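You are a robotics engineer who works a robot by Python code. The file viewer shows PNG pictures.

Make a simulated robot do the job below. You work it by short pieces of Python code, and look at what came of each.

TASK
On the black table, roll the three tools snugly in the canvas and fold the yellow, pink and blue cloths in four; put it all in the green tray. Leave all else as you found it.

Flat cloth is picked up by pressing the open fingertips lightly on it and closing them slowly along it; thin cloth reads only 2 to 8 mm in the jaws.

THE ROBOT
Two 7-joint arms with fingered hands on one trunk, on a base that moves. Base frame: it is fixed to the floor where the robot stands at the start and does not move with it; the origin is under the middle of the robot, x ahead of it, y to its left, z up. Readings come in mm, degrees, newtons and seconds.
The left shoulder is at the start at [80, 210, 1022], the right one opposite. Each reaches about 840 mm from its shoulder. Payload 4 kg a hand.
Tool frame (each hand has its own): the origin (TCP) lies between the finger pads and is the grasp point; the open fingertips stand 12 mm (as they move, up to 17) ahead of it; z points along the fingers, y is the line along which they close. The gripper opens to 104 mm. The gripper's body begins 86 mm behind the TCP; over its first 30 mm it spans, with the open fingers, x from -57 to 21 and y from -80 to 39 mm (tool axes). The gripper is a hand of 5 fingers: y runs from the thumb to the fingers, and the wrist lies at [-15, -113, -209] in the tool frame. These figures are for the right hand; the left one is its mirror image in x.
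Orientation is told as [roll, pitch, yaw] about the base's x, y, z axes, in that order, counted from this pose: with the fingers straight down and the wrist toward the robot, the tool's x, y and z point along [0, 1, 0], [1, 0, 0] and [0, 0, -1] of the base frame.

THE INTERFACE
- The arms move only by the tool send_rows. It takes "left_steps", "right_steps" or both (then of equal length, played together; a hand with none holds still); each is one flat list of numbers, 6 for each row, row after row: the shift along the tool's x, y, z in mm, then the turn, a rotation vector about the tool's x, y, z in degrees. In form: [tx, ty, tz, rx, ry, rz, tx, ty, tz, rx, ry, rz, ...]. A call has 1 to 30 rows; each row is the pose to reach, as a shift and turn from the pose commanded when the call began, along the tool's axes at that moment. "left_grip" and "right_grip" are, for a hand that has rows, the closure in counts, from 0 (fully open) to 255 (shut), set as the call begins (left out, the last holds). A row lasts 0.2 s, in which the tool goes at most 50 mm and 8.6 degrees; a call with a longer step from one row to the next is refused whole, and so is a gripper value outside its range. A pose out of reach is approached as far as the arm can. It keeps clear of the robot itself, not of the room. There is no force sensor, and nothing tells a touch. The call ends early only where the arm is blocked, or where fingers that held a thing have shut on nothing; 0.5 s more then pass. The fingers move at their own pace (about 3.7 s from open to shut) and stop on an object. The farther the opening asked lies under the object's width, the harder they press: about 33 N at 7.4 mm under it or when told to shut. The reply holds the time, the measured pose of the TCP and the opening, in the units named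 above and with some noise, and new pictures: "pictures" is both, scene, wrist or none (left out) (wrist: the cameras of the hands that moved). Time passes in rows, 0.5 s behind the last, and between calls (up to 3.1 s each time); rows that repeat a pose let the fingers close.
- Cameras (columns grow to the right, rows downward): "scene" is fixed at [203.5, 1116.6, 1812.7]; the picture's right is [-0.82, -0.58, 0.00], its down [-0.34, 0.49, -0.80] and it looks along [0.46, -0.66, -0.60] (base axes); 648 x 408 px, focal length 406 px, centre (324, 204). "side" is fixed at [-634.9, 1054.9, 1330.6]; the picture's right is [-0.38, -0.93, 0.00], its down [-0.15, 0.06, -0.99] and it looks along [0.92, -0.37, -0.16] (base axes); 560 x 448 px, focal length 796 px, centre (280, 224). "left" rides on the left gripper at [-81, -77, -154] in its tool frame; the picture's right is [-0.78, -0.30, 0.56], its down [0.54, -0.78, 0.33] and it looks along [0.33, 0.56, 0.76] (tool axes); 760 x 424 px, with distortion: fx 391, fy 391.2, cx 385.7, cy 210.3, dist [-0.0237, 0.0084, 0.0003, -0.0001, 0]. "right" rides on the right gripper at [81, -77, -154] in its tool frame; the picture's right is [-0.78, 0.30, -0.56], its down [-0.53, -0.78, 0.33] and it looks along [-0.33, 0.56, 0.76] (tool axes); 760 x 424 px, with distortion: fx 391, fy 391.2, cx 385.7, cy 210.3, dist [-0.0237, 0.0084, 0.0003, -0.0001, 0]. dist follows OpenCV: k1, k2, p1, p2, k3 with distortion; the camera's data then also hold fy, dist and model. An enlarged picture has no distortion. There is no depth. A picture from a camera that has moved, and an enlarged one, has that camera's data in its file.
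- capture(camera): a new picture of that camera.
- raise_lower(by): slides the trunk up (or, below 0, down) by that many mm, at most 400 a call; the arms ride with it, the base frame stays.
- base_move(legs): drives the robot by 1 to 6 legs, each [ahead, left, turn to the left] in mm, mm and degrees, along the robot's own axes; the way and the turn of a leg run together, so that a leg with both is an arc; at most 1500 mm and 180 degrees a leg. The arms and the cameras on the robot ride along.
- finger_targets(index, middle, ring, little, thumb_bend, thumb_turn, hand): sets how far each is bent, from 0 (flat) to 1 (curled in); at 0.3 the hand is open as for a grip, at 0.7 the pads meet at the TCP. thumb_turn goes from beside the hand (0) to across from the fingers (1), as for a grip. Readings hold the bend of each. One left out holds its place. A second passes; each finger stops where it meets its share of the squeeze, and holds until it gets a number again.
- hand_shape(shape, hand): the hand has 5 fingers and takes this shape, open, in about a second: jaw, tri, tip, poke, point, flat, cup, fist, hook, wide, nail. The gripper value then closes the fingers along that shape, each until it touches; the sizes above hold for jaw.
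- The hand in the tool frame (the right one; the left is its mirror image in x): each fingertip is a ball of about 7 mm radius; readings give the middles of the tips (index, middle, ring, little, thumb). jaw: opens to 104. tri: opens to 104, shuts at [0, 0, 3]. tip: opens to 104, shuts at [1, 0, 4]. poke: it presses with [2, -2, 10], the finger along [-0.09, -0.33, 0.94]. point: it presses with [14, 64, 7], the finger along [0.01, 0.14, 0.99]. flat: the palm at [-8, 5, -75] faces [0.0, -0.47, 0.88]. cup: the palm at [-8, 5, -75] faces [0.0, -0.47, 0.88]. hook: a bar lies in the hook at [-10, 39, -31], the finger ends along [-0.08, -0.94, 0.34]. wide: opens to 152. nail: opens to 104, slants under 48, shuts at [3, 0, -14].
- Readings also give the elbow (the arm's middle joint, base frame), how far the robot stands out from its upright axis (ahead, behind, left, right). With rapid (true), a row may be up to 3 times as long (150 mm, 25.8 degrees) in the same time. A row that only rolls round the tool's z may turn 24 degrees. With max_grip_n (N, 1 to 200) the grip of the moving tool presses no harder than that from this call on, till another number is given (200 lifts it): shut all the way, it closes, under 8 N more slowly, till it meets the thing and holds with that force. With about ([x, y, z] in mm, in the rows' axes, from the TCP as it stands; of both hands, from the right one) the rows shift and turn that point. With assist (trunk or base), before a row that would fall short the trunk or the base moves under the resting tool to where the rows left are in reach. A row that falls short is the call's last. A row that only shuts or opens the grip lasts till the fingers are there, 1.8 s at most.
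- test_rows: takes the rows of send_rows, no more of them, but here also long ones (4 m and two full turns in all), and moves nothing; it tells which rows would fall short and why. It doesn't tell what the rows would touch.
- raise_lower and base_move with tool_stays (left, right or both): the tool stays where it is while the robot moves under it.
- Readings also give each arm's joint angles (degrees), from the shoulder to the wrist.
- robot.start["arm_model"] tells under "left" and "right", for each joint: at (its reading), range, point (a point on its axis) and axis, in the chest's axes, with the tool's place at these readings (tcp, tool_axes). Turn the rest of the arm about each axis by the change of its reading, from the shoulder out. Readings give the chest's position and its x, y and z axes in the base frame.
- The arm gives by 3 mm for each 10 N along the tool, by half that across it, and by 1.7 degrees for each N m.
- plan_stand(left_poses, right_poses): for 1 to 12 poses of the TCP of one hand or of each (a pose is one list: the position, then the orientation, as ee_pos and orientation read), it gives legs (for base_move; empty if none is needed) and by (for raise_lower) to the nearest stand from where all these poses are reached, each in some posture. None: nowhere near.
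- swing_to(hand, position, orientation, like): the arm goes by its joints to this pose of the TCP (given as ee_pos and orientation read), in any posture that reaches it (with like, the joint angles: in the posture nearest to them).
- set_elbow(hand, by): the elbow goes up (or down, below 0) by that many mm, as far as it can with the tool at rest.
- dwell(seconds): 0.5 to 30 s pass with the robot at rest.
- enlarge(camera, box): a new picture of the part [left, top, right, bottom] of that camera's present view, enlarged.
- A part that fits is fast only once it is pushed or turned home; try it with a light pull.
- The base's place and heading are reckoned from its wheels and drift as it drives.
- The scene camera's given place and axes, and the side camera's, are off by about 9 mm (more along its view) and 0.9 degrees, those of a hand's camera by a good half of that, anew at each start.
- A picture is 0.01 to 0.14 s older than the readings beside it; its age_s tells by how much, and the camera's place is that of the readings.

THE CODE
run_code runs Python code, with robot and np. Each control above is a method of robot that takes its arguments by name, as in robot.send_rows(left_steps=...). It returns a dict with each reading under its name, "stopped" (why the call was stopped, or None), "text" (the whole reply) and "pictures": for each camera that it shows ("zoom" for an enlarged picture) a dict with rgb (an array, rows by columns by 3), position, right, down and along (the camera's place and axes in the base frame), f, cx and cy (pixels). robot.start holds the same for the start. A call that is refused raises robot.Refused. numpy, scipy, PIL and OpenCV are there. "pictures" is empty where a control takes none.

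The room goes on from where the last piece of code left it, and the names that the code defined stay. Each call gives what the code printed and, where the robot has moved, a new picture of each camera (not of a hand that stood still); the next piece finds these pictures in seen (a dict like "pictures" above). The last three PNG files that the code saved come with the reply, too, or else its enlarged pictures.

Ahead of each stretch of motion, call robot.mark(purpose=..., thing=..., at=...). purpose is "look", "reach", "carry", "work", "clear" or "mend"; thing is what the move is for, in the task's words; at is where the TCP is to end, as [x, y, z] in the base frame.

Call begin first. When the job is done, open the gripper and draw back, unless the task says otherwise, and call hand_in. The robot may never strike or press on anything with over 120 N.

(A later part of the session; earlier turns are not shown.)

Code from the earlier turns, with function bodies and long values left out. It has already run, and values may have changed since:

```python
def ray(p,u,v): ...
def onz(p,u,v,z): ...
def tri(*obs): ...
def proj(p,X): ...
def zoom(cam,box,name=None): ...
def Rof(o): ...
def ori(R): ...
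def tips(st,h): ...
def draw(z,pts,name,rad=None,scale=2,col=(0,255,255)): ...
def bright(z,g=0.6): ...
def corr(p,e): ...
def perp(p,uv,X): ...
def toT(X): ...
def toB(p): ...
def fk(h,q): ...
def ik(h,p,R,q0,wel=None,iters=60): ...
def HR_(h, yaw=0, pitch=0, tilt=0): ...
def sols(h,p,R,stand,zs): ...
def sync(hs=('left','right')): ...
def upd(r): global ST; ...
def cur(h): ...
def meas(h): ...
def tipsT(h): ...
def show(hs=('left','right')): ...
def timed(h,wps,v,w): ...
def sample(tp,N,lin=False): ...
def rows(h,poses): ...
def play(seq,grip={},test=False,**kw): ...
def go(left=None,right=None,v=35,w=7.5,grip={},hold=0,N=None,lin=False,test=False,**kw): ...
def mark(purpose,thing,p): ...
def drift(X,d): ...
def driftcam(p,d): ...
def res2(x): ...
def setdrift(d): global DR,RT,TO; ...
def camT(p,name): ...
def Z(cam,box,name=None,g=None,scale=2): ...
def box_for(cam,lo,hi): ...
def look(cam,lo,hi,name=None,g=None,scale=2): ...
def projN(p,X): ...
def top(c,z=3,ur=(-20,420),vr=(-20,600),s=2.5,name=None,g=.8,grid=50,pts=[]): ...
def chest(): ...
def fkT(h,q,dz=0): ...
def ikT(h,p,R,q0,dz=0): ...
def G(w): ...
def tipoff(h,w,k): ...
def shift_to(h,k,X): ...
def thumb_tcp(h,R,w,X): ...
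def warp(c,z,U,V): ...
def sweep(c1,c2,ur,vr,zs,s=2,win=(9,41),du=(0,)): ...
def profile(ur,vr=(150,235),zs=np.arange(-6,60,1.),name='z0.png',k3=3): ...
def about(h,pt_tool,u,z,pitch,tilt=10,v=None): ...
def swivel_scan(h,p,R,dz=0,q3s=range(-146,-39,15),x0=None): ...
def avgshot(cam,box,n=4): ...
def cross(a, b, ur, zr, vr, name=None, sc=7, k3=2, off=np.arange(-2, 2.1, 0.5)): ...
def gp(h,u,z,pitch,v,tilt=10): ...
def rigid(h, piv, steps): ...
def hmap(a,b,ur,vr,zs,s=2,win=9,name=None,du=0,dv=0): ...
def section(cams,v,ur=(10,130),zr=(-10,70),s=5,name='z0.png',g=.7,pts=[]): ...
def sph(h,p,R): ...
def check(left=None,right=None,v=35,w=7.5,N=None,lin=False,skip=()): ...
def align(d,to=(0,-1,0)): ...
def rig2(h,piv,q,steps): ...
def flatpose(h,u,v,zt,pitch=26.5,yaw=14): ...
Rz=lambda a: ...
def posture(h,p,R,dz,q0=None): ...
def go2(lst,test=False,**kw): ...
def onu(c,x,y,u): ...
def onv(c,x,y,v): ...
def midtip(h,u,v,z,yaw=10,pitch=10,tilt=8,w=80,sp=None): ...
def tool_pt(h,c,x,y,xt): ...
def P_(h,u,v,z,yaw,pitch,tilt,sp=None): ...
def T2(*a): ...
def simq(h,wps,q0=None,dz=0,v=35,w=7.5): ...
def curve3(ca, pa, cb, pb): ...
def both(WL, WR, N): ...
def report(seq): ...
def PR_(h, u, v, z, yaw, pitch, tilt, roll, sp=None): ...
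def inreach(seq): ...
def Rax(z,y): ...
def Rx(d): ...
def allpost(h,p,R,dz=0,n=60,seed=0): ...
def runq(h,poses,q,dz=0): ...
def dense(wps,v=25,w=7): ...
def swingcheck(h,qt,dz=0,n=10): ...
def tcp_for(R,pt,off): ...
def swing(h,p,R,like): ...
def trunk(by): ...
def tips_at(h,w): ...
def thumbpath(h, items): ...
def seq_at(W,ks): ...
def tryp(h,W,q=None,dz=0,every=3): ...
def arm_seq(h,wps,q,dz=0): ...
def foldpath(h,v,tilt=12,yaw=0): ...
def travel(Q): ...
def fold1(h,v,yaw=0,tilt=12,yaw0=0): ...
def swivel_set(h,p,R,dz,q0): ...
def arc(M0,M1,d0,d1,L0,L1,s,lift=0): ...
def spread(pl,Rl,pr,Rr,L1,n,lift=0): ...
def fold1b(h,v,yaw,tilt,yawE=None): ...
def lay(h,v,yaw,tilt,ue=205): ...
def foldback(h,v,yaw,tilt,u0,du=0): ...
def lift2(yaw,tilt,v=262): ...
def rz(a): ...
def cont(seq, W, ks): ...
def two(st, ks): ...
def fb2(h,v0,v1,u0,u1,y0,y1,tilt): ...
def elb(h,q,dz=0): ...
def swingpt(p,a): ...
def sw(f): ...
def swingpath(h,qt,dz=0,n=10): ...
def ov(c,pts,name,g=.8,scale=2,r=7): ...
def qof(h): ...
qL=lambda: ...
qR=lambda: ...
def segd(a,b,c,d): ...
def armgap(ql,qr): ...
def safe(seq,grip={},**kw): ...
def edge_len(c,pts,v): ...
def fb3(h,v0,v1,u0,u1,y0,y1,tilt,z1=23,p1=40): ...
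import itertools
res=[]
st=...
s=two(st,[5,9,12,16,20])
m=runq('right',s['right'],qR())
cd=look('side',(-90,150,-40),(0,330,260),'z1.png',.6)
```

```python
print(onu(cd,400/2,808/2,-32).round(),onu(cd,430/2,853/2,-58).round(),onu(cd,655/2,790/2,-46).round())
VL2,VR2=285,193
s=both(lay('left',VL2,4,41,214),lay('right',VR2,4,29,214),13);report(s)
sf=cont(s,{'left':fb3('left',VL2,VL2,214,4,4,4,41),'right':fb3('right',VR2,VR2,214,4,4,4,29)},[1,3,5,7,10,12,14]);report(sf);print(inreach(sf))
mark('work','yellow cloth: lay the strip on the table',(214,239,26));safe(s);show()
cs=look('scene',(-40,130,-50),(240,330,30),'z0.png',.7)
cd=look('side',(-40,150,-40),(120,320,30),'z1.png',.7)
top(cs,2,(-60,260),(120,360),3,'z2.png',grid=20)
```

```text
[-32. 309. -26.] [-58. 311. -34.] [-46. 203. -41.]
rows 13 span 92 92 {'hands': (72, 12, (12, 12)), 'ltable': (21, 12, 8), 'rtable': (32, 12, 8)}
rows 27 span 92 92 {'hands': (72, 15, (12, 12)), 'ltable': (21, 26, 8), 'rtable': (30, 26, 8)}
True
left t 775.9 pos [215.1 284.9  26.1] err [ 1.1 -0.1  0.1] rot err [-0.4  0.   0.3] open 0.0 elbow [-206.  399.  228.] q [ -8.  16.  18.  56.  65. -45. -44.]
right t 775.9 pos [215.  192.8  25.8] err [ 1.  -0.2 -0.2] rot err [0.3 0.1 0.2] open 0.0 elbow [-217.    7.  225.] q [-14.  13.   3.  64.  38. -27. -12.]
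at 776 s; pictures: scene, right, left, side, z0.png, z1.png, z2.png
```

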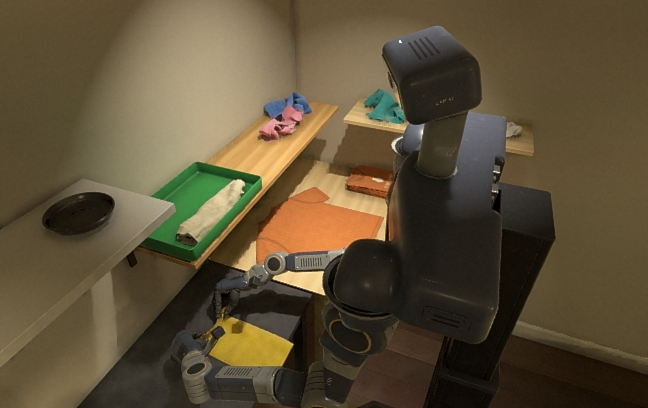

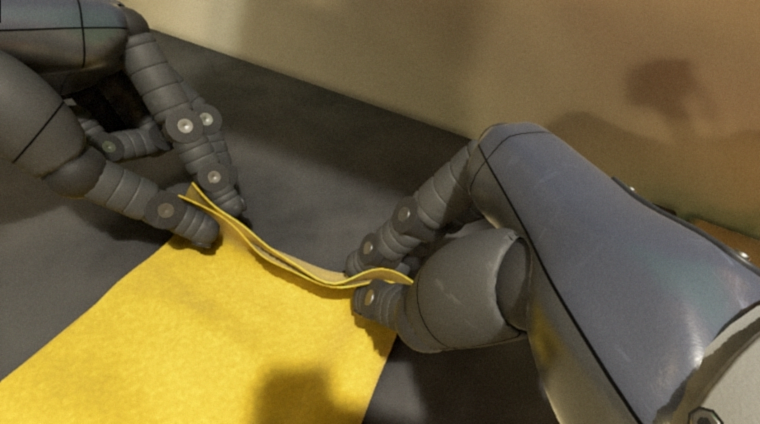

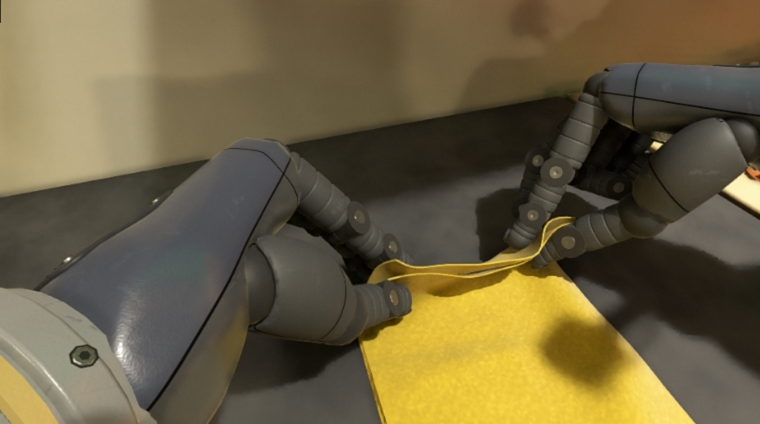

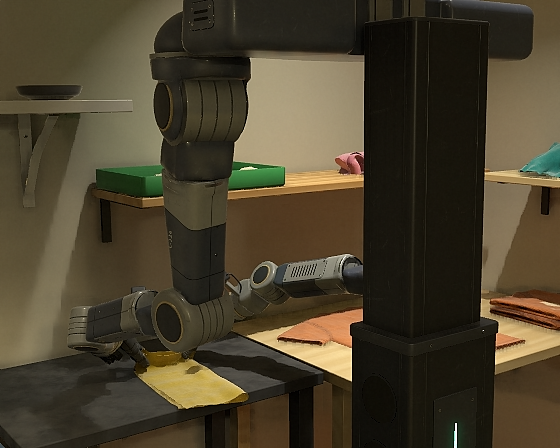

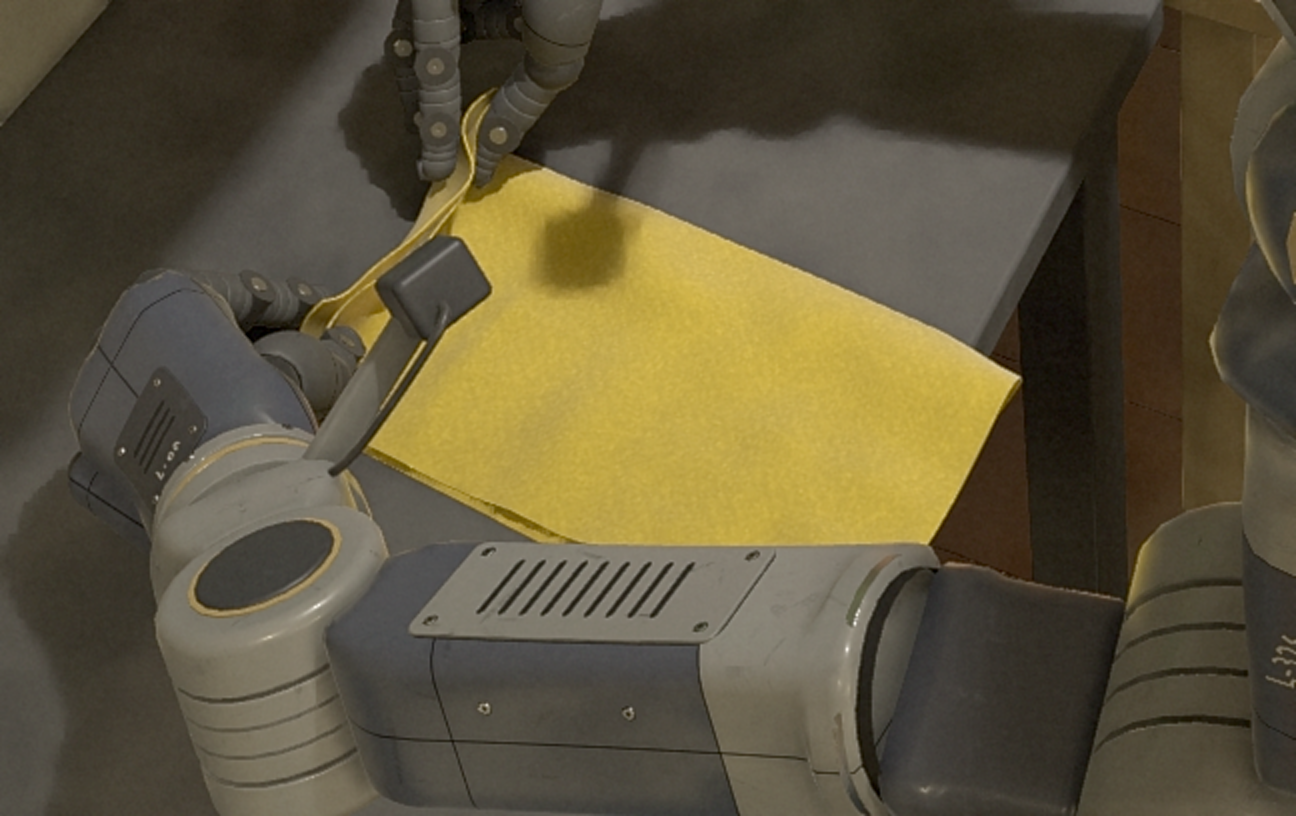

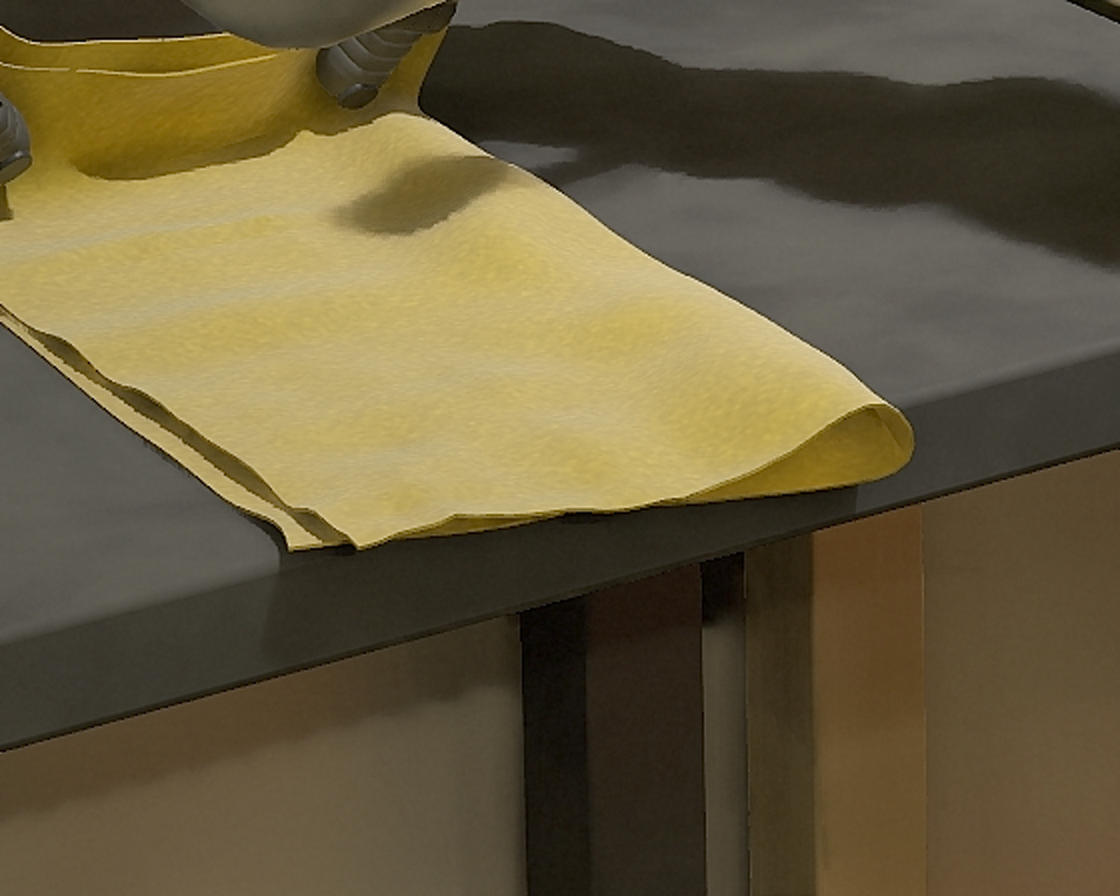

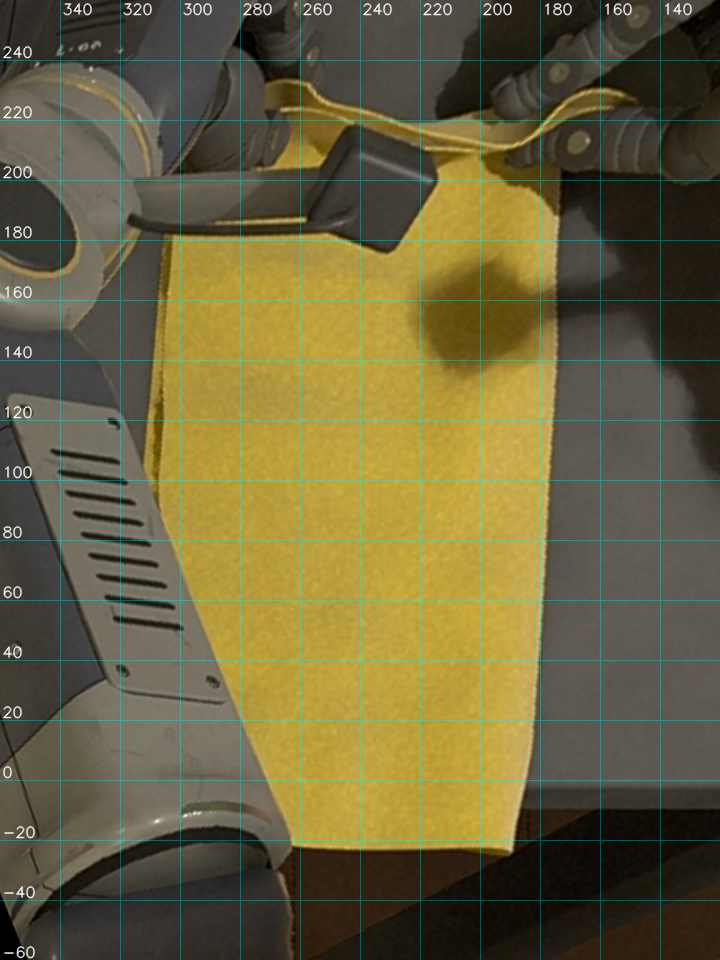

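```python
print(onz(cd,290/2,550/2,0).round(),onz(cd,357/2,547/2,1).round(),T2((cd,912,440),(cs,1020,378)))
s=seq_at({'left':fb3('left',VL2,298,214,17,4,6,41),'right':fb3('right',VR2,206.5,214,8,4,2,29)},[1,3,5,7,10,12,14]);report(s)
mark('work','yellow cloth: second fold',(12,252,23));safe(s);show()
cs=look('scene',(-40,150,-30),(140,340,40),'z0.png',.7)
cl=Z('left',(300,100,760,424),'z1.png',.9)
cr=Z('right',(60,100,520,424),'z2.png',.9)
cd=look('side',(-40,150,-40),(120,340,30))
```

```text
[  0. 318.   0.] [ -8. 308.   1.] (array([-23.2, 188.9,   0.2]), [0.1, 0.1])
rows 14 span 92 92 {'hands': (72, 3, (12, 12)), 'ltable': (21, 13, 8), 'rtable': (30, 13, 8)}
left t 779.2 pos [ 17.5 298.7  22.9] err [ 0.5  0.7 -0.1] rot err [-0.1  0.1  0.3] open 0.0 elbow [-382.  406.  245.] q [   1.  -19.   10.   68.  118.  -59. -106.]
right t 779.2 pos [  9.5 206.9  24.4] err [1.5 0.4 1.4] rot err [0.1 0.2 0.2] open 0.0 elbow [-387.  -63.  254.] q [-22. -23. -12.  75.  17.  31.   4.]
at 779 s; pictures: scene, right, left, side, z0.png, z1.png, z2.png
```

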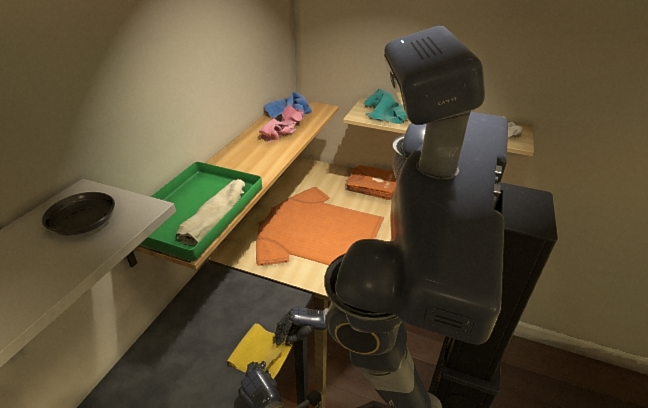

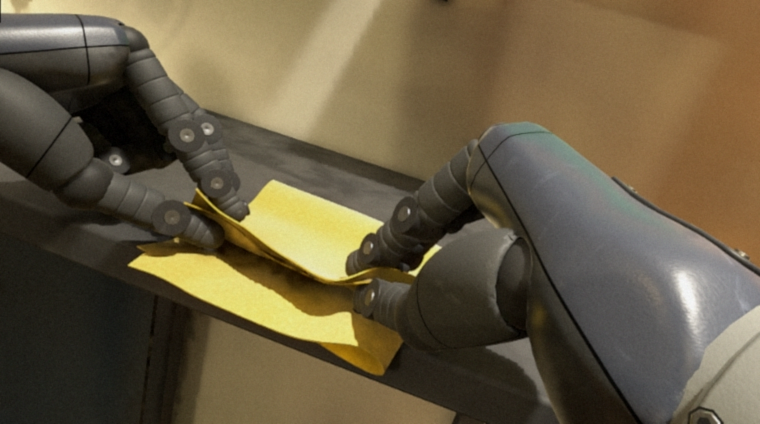

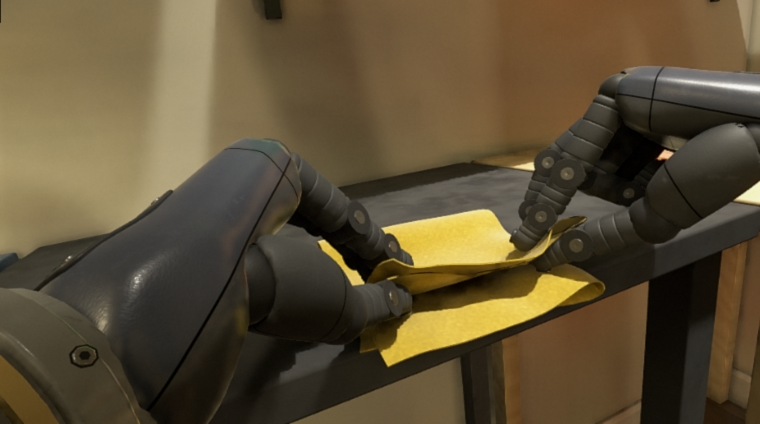

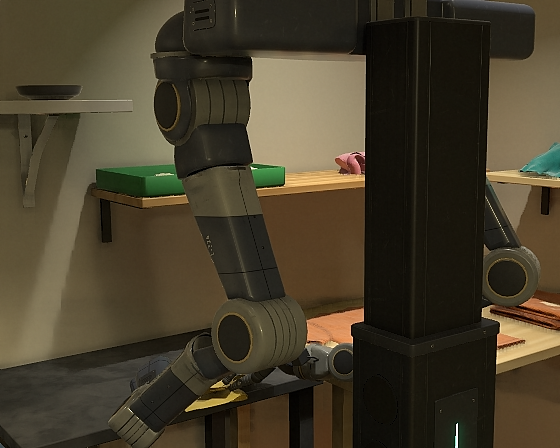

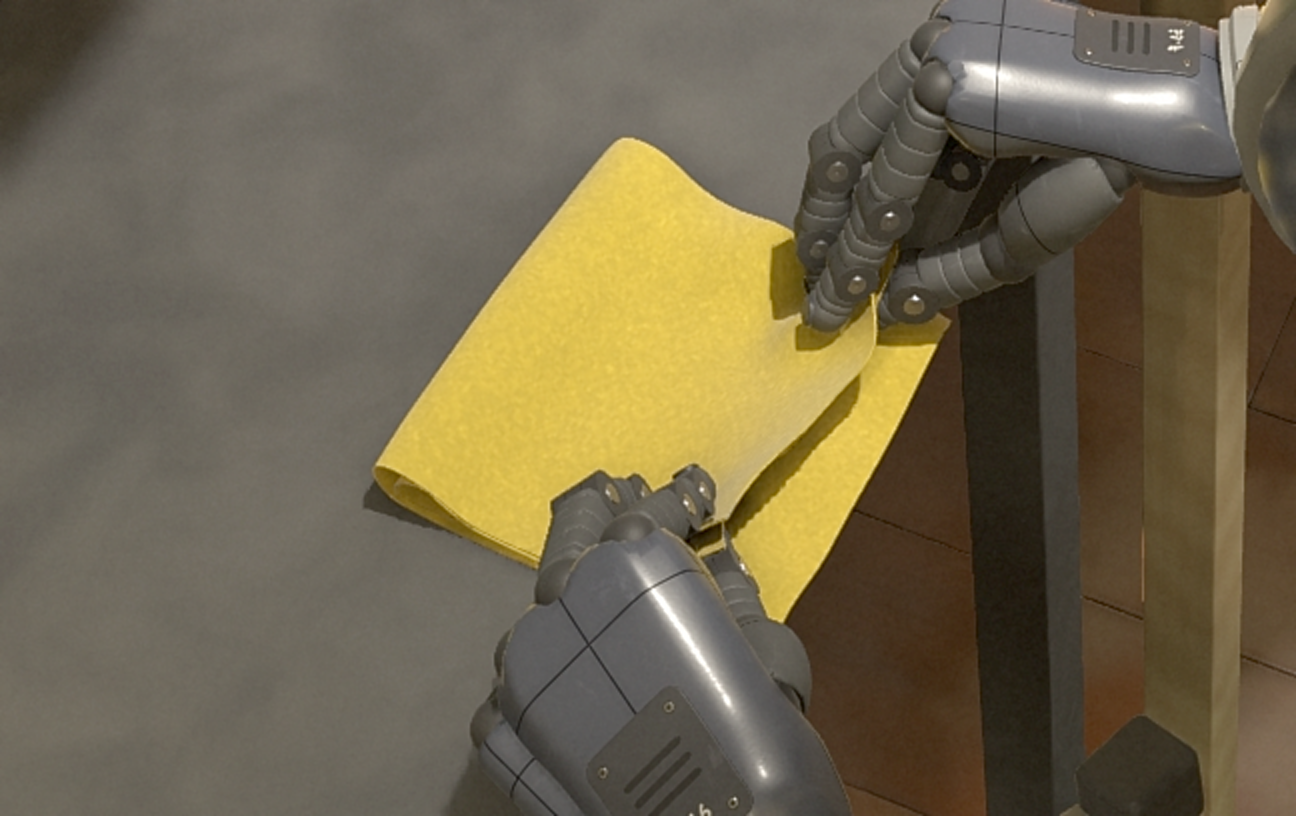

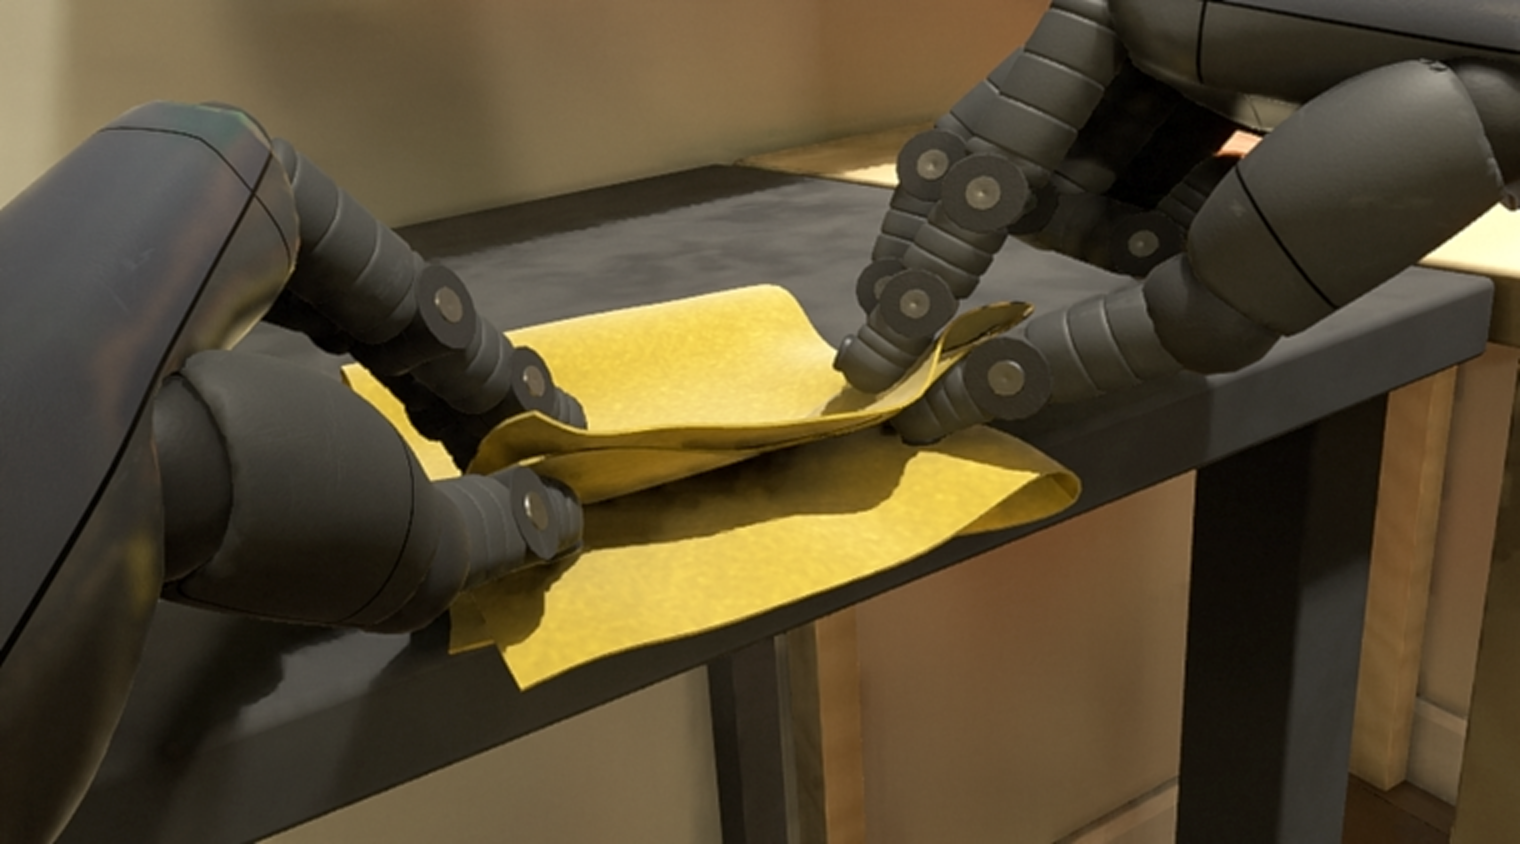

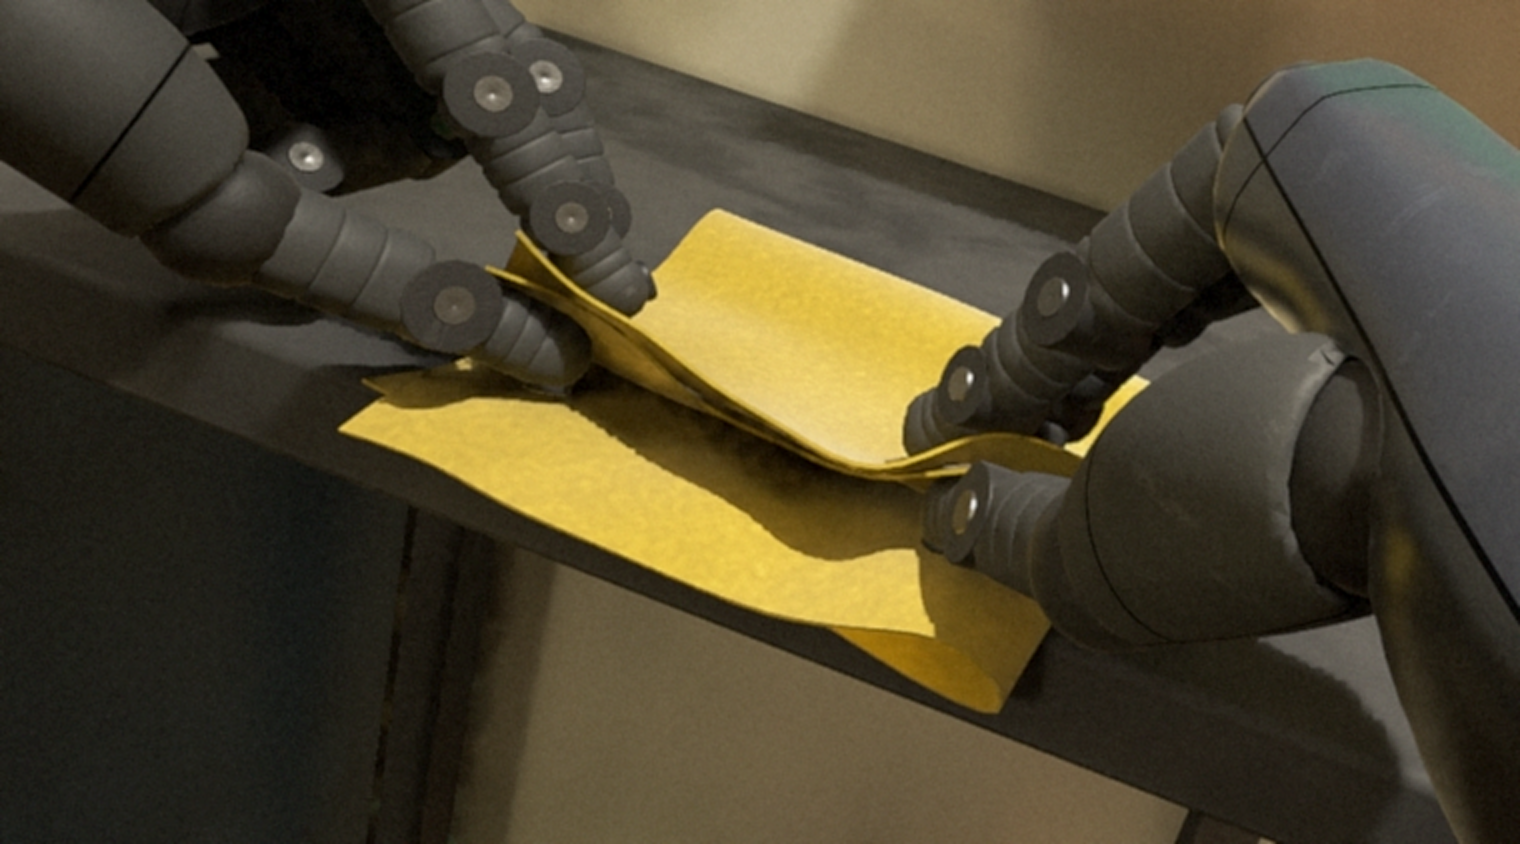

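```python
print('L1',T2((cl,450,652),(cr,362,381)),'L2',T2((cl,522,688),(cr,339,430)),'low apex',T2((cl,1080,488),(cr,992,711),(cs,950,320)))
print('L4',T2((cl,535,412),(cr,517,231)),'L3',T2((cl,520,463),(cr,487,268)),'held apex',T2((cl,1030,310),(cs,897,247)))
E=np.array(curve3(cr,[(580,292),(640,335),(700,378),(770,428),(840,462),(900,462),(960,440),(1030,440)],cl,[(535,412),(580,432),(660,428),(760,424),(860,412),(900,380),(935,340),(960,318),(1000,303),(1030,305)]));print(E)
L=np.array(curve3(cr,[(420,460),(520,515),(620,557),(720,598),(830,626),(930,636)],cl,[(522,688),(600,658),(700,635),(800,600),(900,560),(960,530),(1000,500),(1040,474)]));print(L)
print('far R',T2((cl,770,286),(cs,625,139)),'far L',T2((cr,717,210),(cs,377,468)))
top(cs,6,(-60,160),(150,350),4,'z0.png',grid=20)
```

```text
L1 (array([ -5.6, 322.7,   3.5]), [0.5, 0.5]) L2 (array([-18.7, 315.1,   1.5]), [0.6, 0.6]) low apex (array([-20.4, 190.6,  -0.9]), [2.0, 2.3, 1.8])
L4 (array([ -0. , 299.8,  39.8]), [0.1, 0.1]) L3 (array([ -0.8, 304. ,  31.5]), [0.2, 0.2]) held apex (array([ -5.5, 191.7,  34.8]), [0.9, 0.9])
[[  0.4 286.   32.4   0. ]
 [ -4.2 270.8  30.5   0. ]
 [ -9.6 256.1  29.3   0. ]
 [-11.7 241.2  26.9   0.7]
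 [ -0.7 230.8  19.9   1.3]
 [ 18.8 223.8  12.1   0. ]
 [108.7 224.1 -22.1   0. ]
 [206.7 208.8 -58.9   0. ]]
[[-25.8 293.7   6.3   0. ]
 [-26.2 274.1   4.3   0.6]
 [-16.2 260.6  -4.    0.7]
 [  6.3 249.  -21.9   0.8]
 [ 85.6 242.2 -80.5   0. ]
 [-13.1 205.2   0.1   0. ]]
far R (array([104.2, 176. ,  15. ]), [0.1, 0.1]) far L (array([113.1, 313.4,  19.8]), [0.1, 0.1])
at 779 s; pictures: z0.png
```

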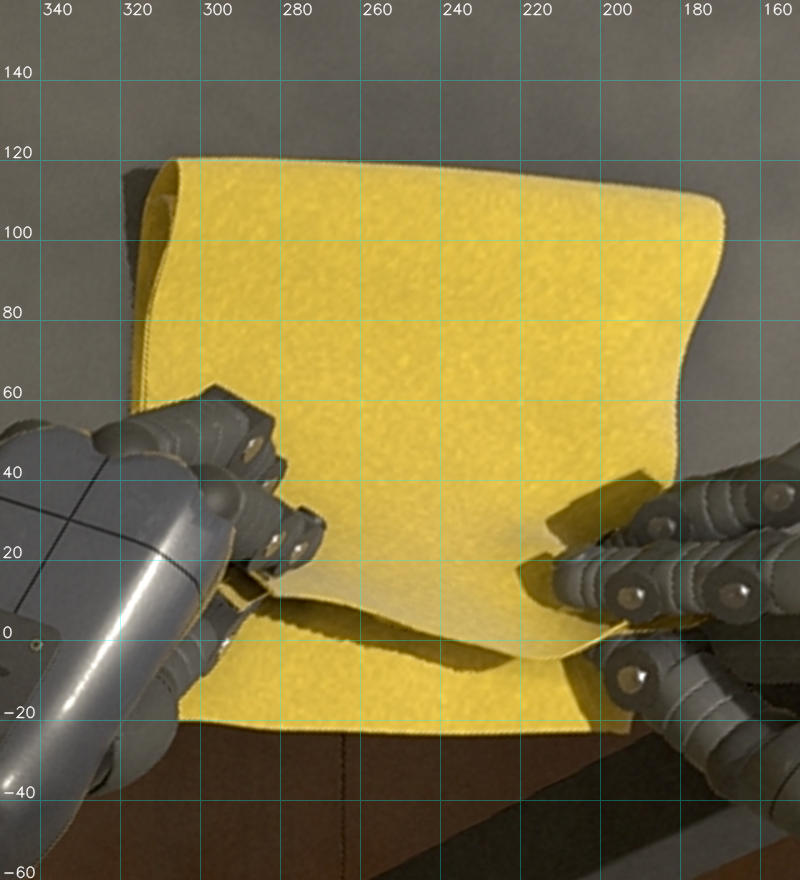

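```python
print(tipsT('left').round(1),tipsT('right').round(1))
for h in('left','right'): print(h,cur(h)[0],cur(h)[0]+cur(h)[1]@tips_at(h,0)[2])
cr2=Z('right',(120,190,260,290),'z1.png',.6)
cl2=Z('left',(340,260,460,380),'z0.png',.6)
```

```text
[[ 17.1 289.1  26.6]
 [ 25.3 300.   18.2]
 [  0.1 363.2  45.6]
 [  1.7 374.9  41.7]
 [ 10.5 295.8  12.6]] [[  9.4 217.1  26.2]
 [ 16.6 203.1  19.7]
 [-21.  152.3  55.9]
 [-21.4 140.1  54.1]
 [  4.  207.7  15.2]]
left [ 17. 298.  23.] [ 12.1 296.5  16.1]
right [  8.  206.5  23. ] [  3.5 207.8  15.8]
at 779 s; pictures: z1.png, z0.png
```

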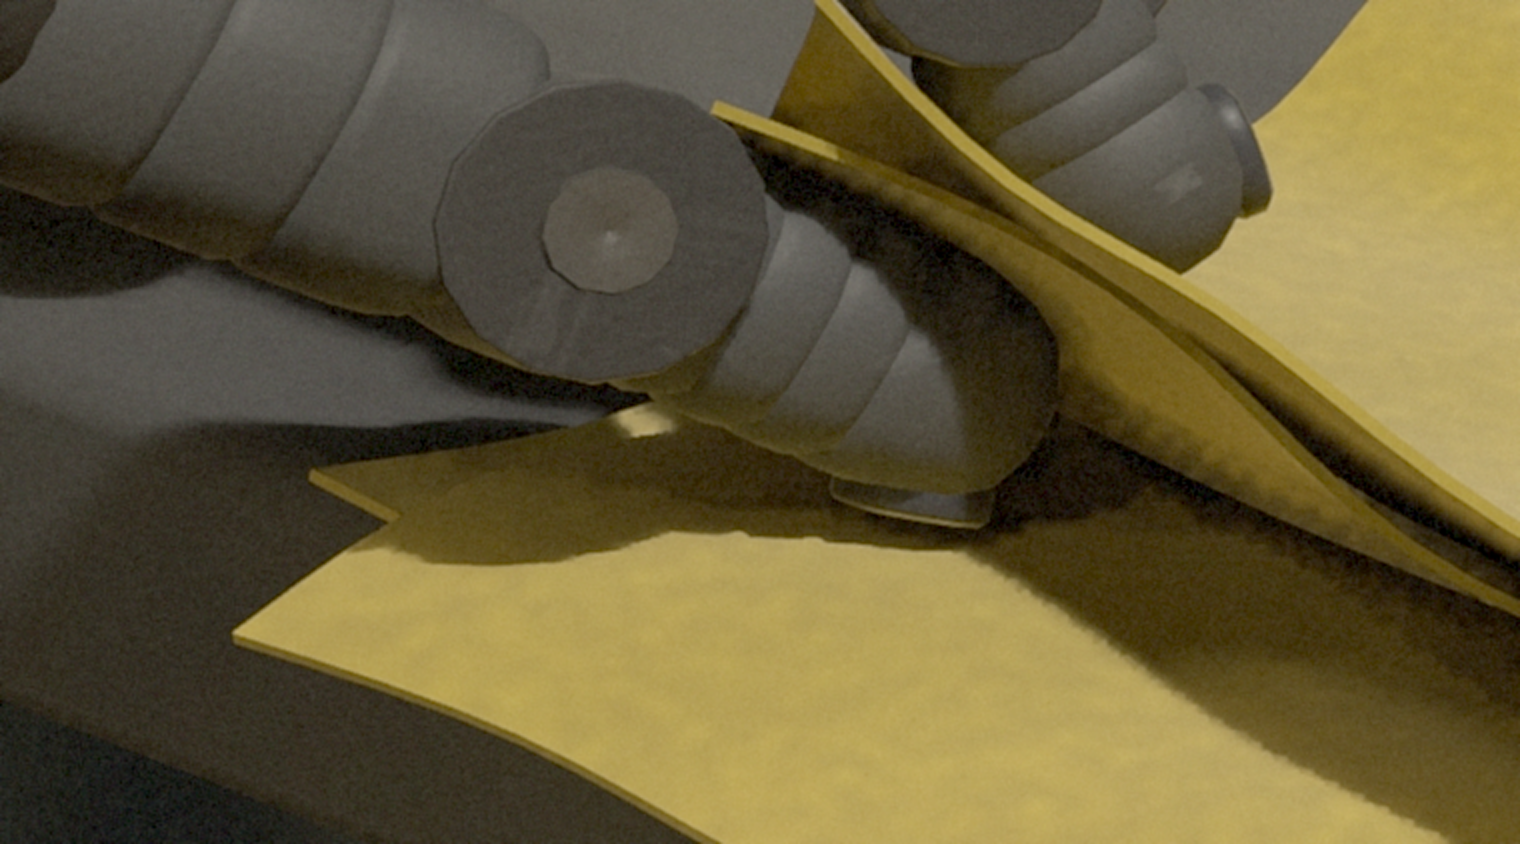

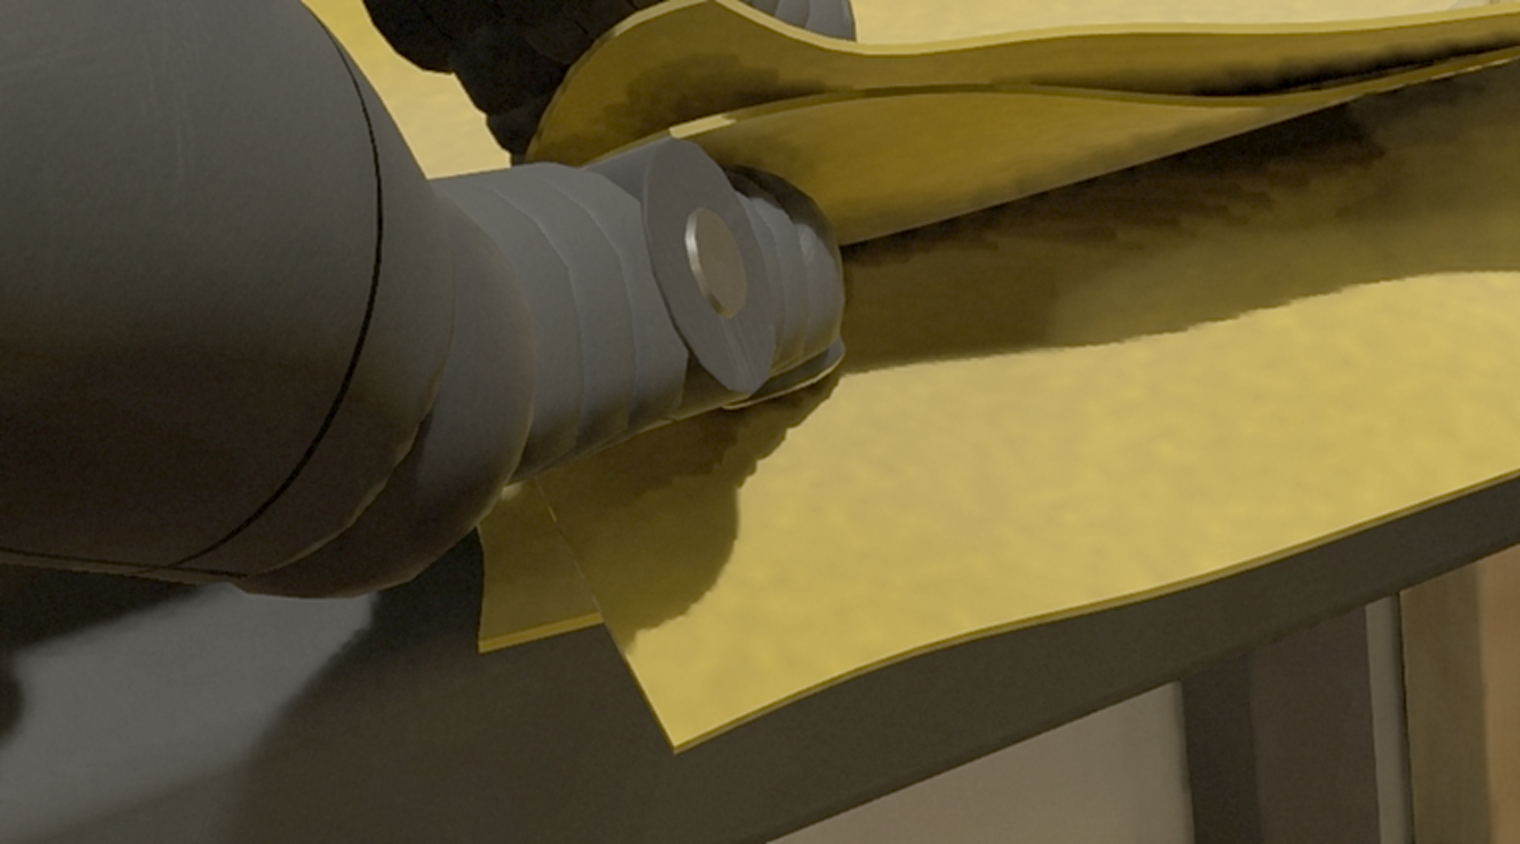

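```python
(pl,RL),(pr_,RR)=cur('left'),cur('right')
s=seq_at({'left':[(pl+[0,0,-5.5],RL),(pl+[-7,0,-5.5],RL)],'right':[(pr_+[0,0,-4],RR),(pr_+[-3,0,-4],RR)]},[2,5])
mark('work','yellow cloth: draw the pack to the table edge',pl+[-7,0,-5.5]);safe(s);show();print(tipsT('left')[4],tipsT('right')[4])
cs=look('scene',(-40,150,-30),(140,340,40));top(cs,6,(-60,160),(150,350),4,'z0.png',grid=20)
cl=Z('left',(340,260,460,380),'z1.png',.6)
cr=Z('right',(120,190,260,290),'z2.png',.6)
```

```text
left t 780.5 pos [ 11.4 298.9  19.6] err [1.4 0.9 2.1] rot err [-0.1 -0.1  0.3] open 0.0 elbow [-385.  405.  246.] q [   2.  -19.   10.   67.  119.  -60. -107.]
right t 780.5 pos [  6.9 206.8  19.6] err [1.9 0.3 0.6] rot err [0.1 0.2 0.2] open 0.0 elbow [-386.  -63.  254.] q [-22. -23. -12.  74.  17.  32.   4.]
[  4.2 297.1  10.2] [  1.4 207.5  10.4]
at 781 s; pictures: scene, right, left, side, z0.png, z1.png, z2.png
```

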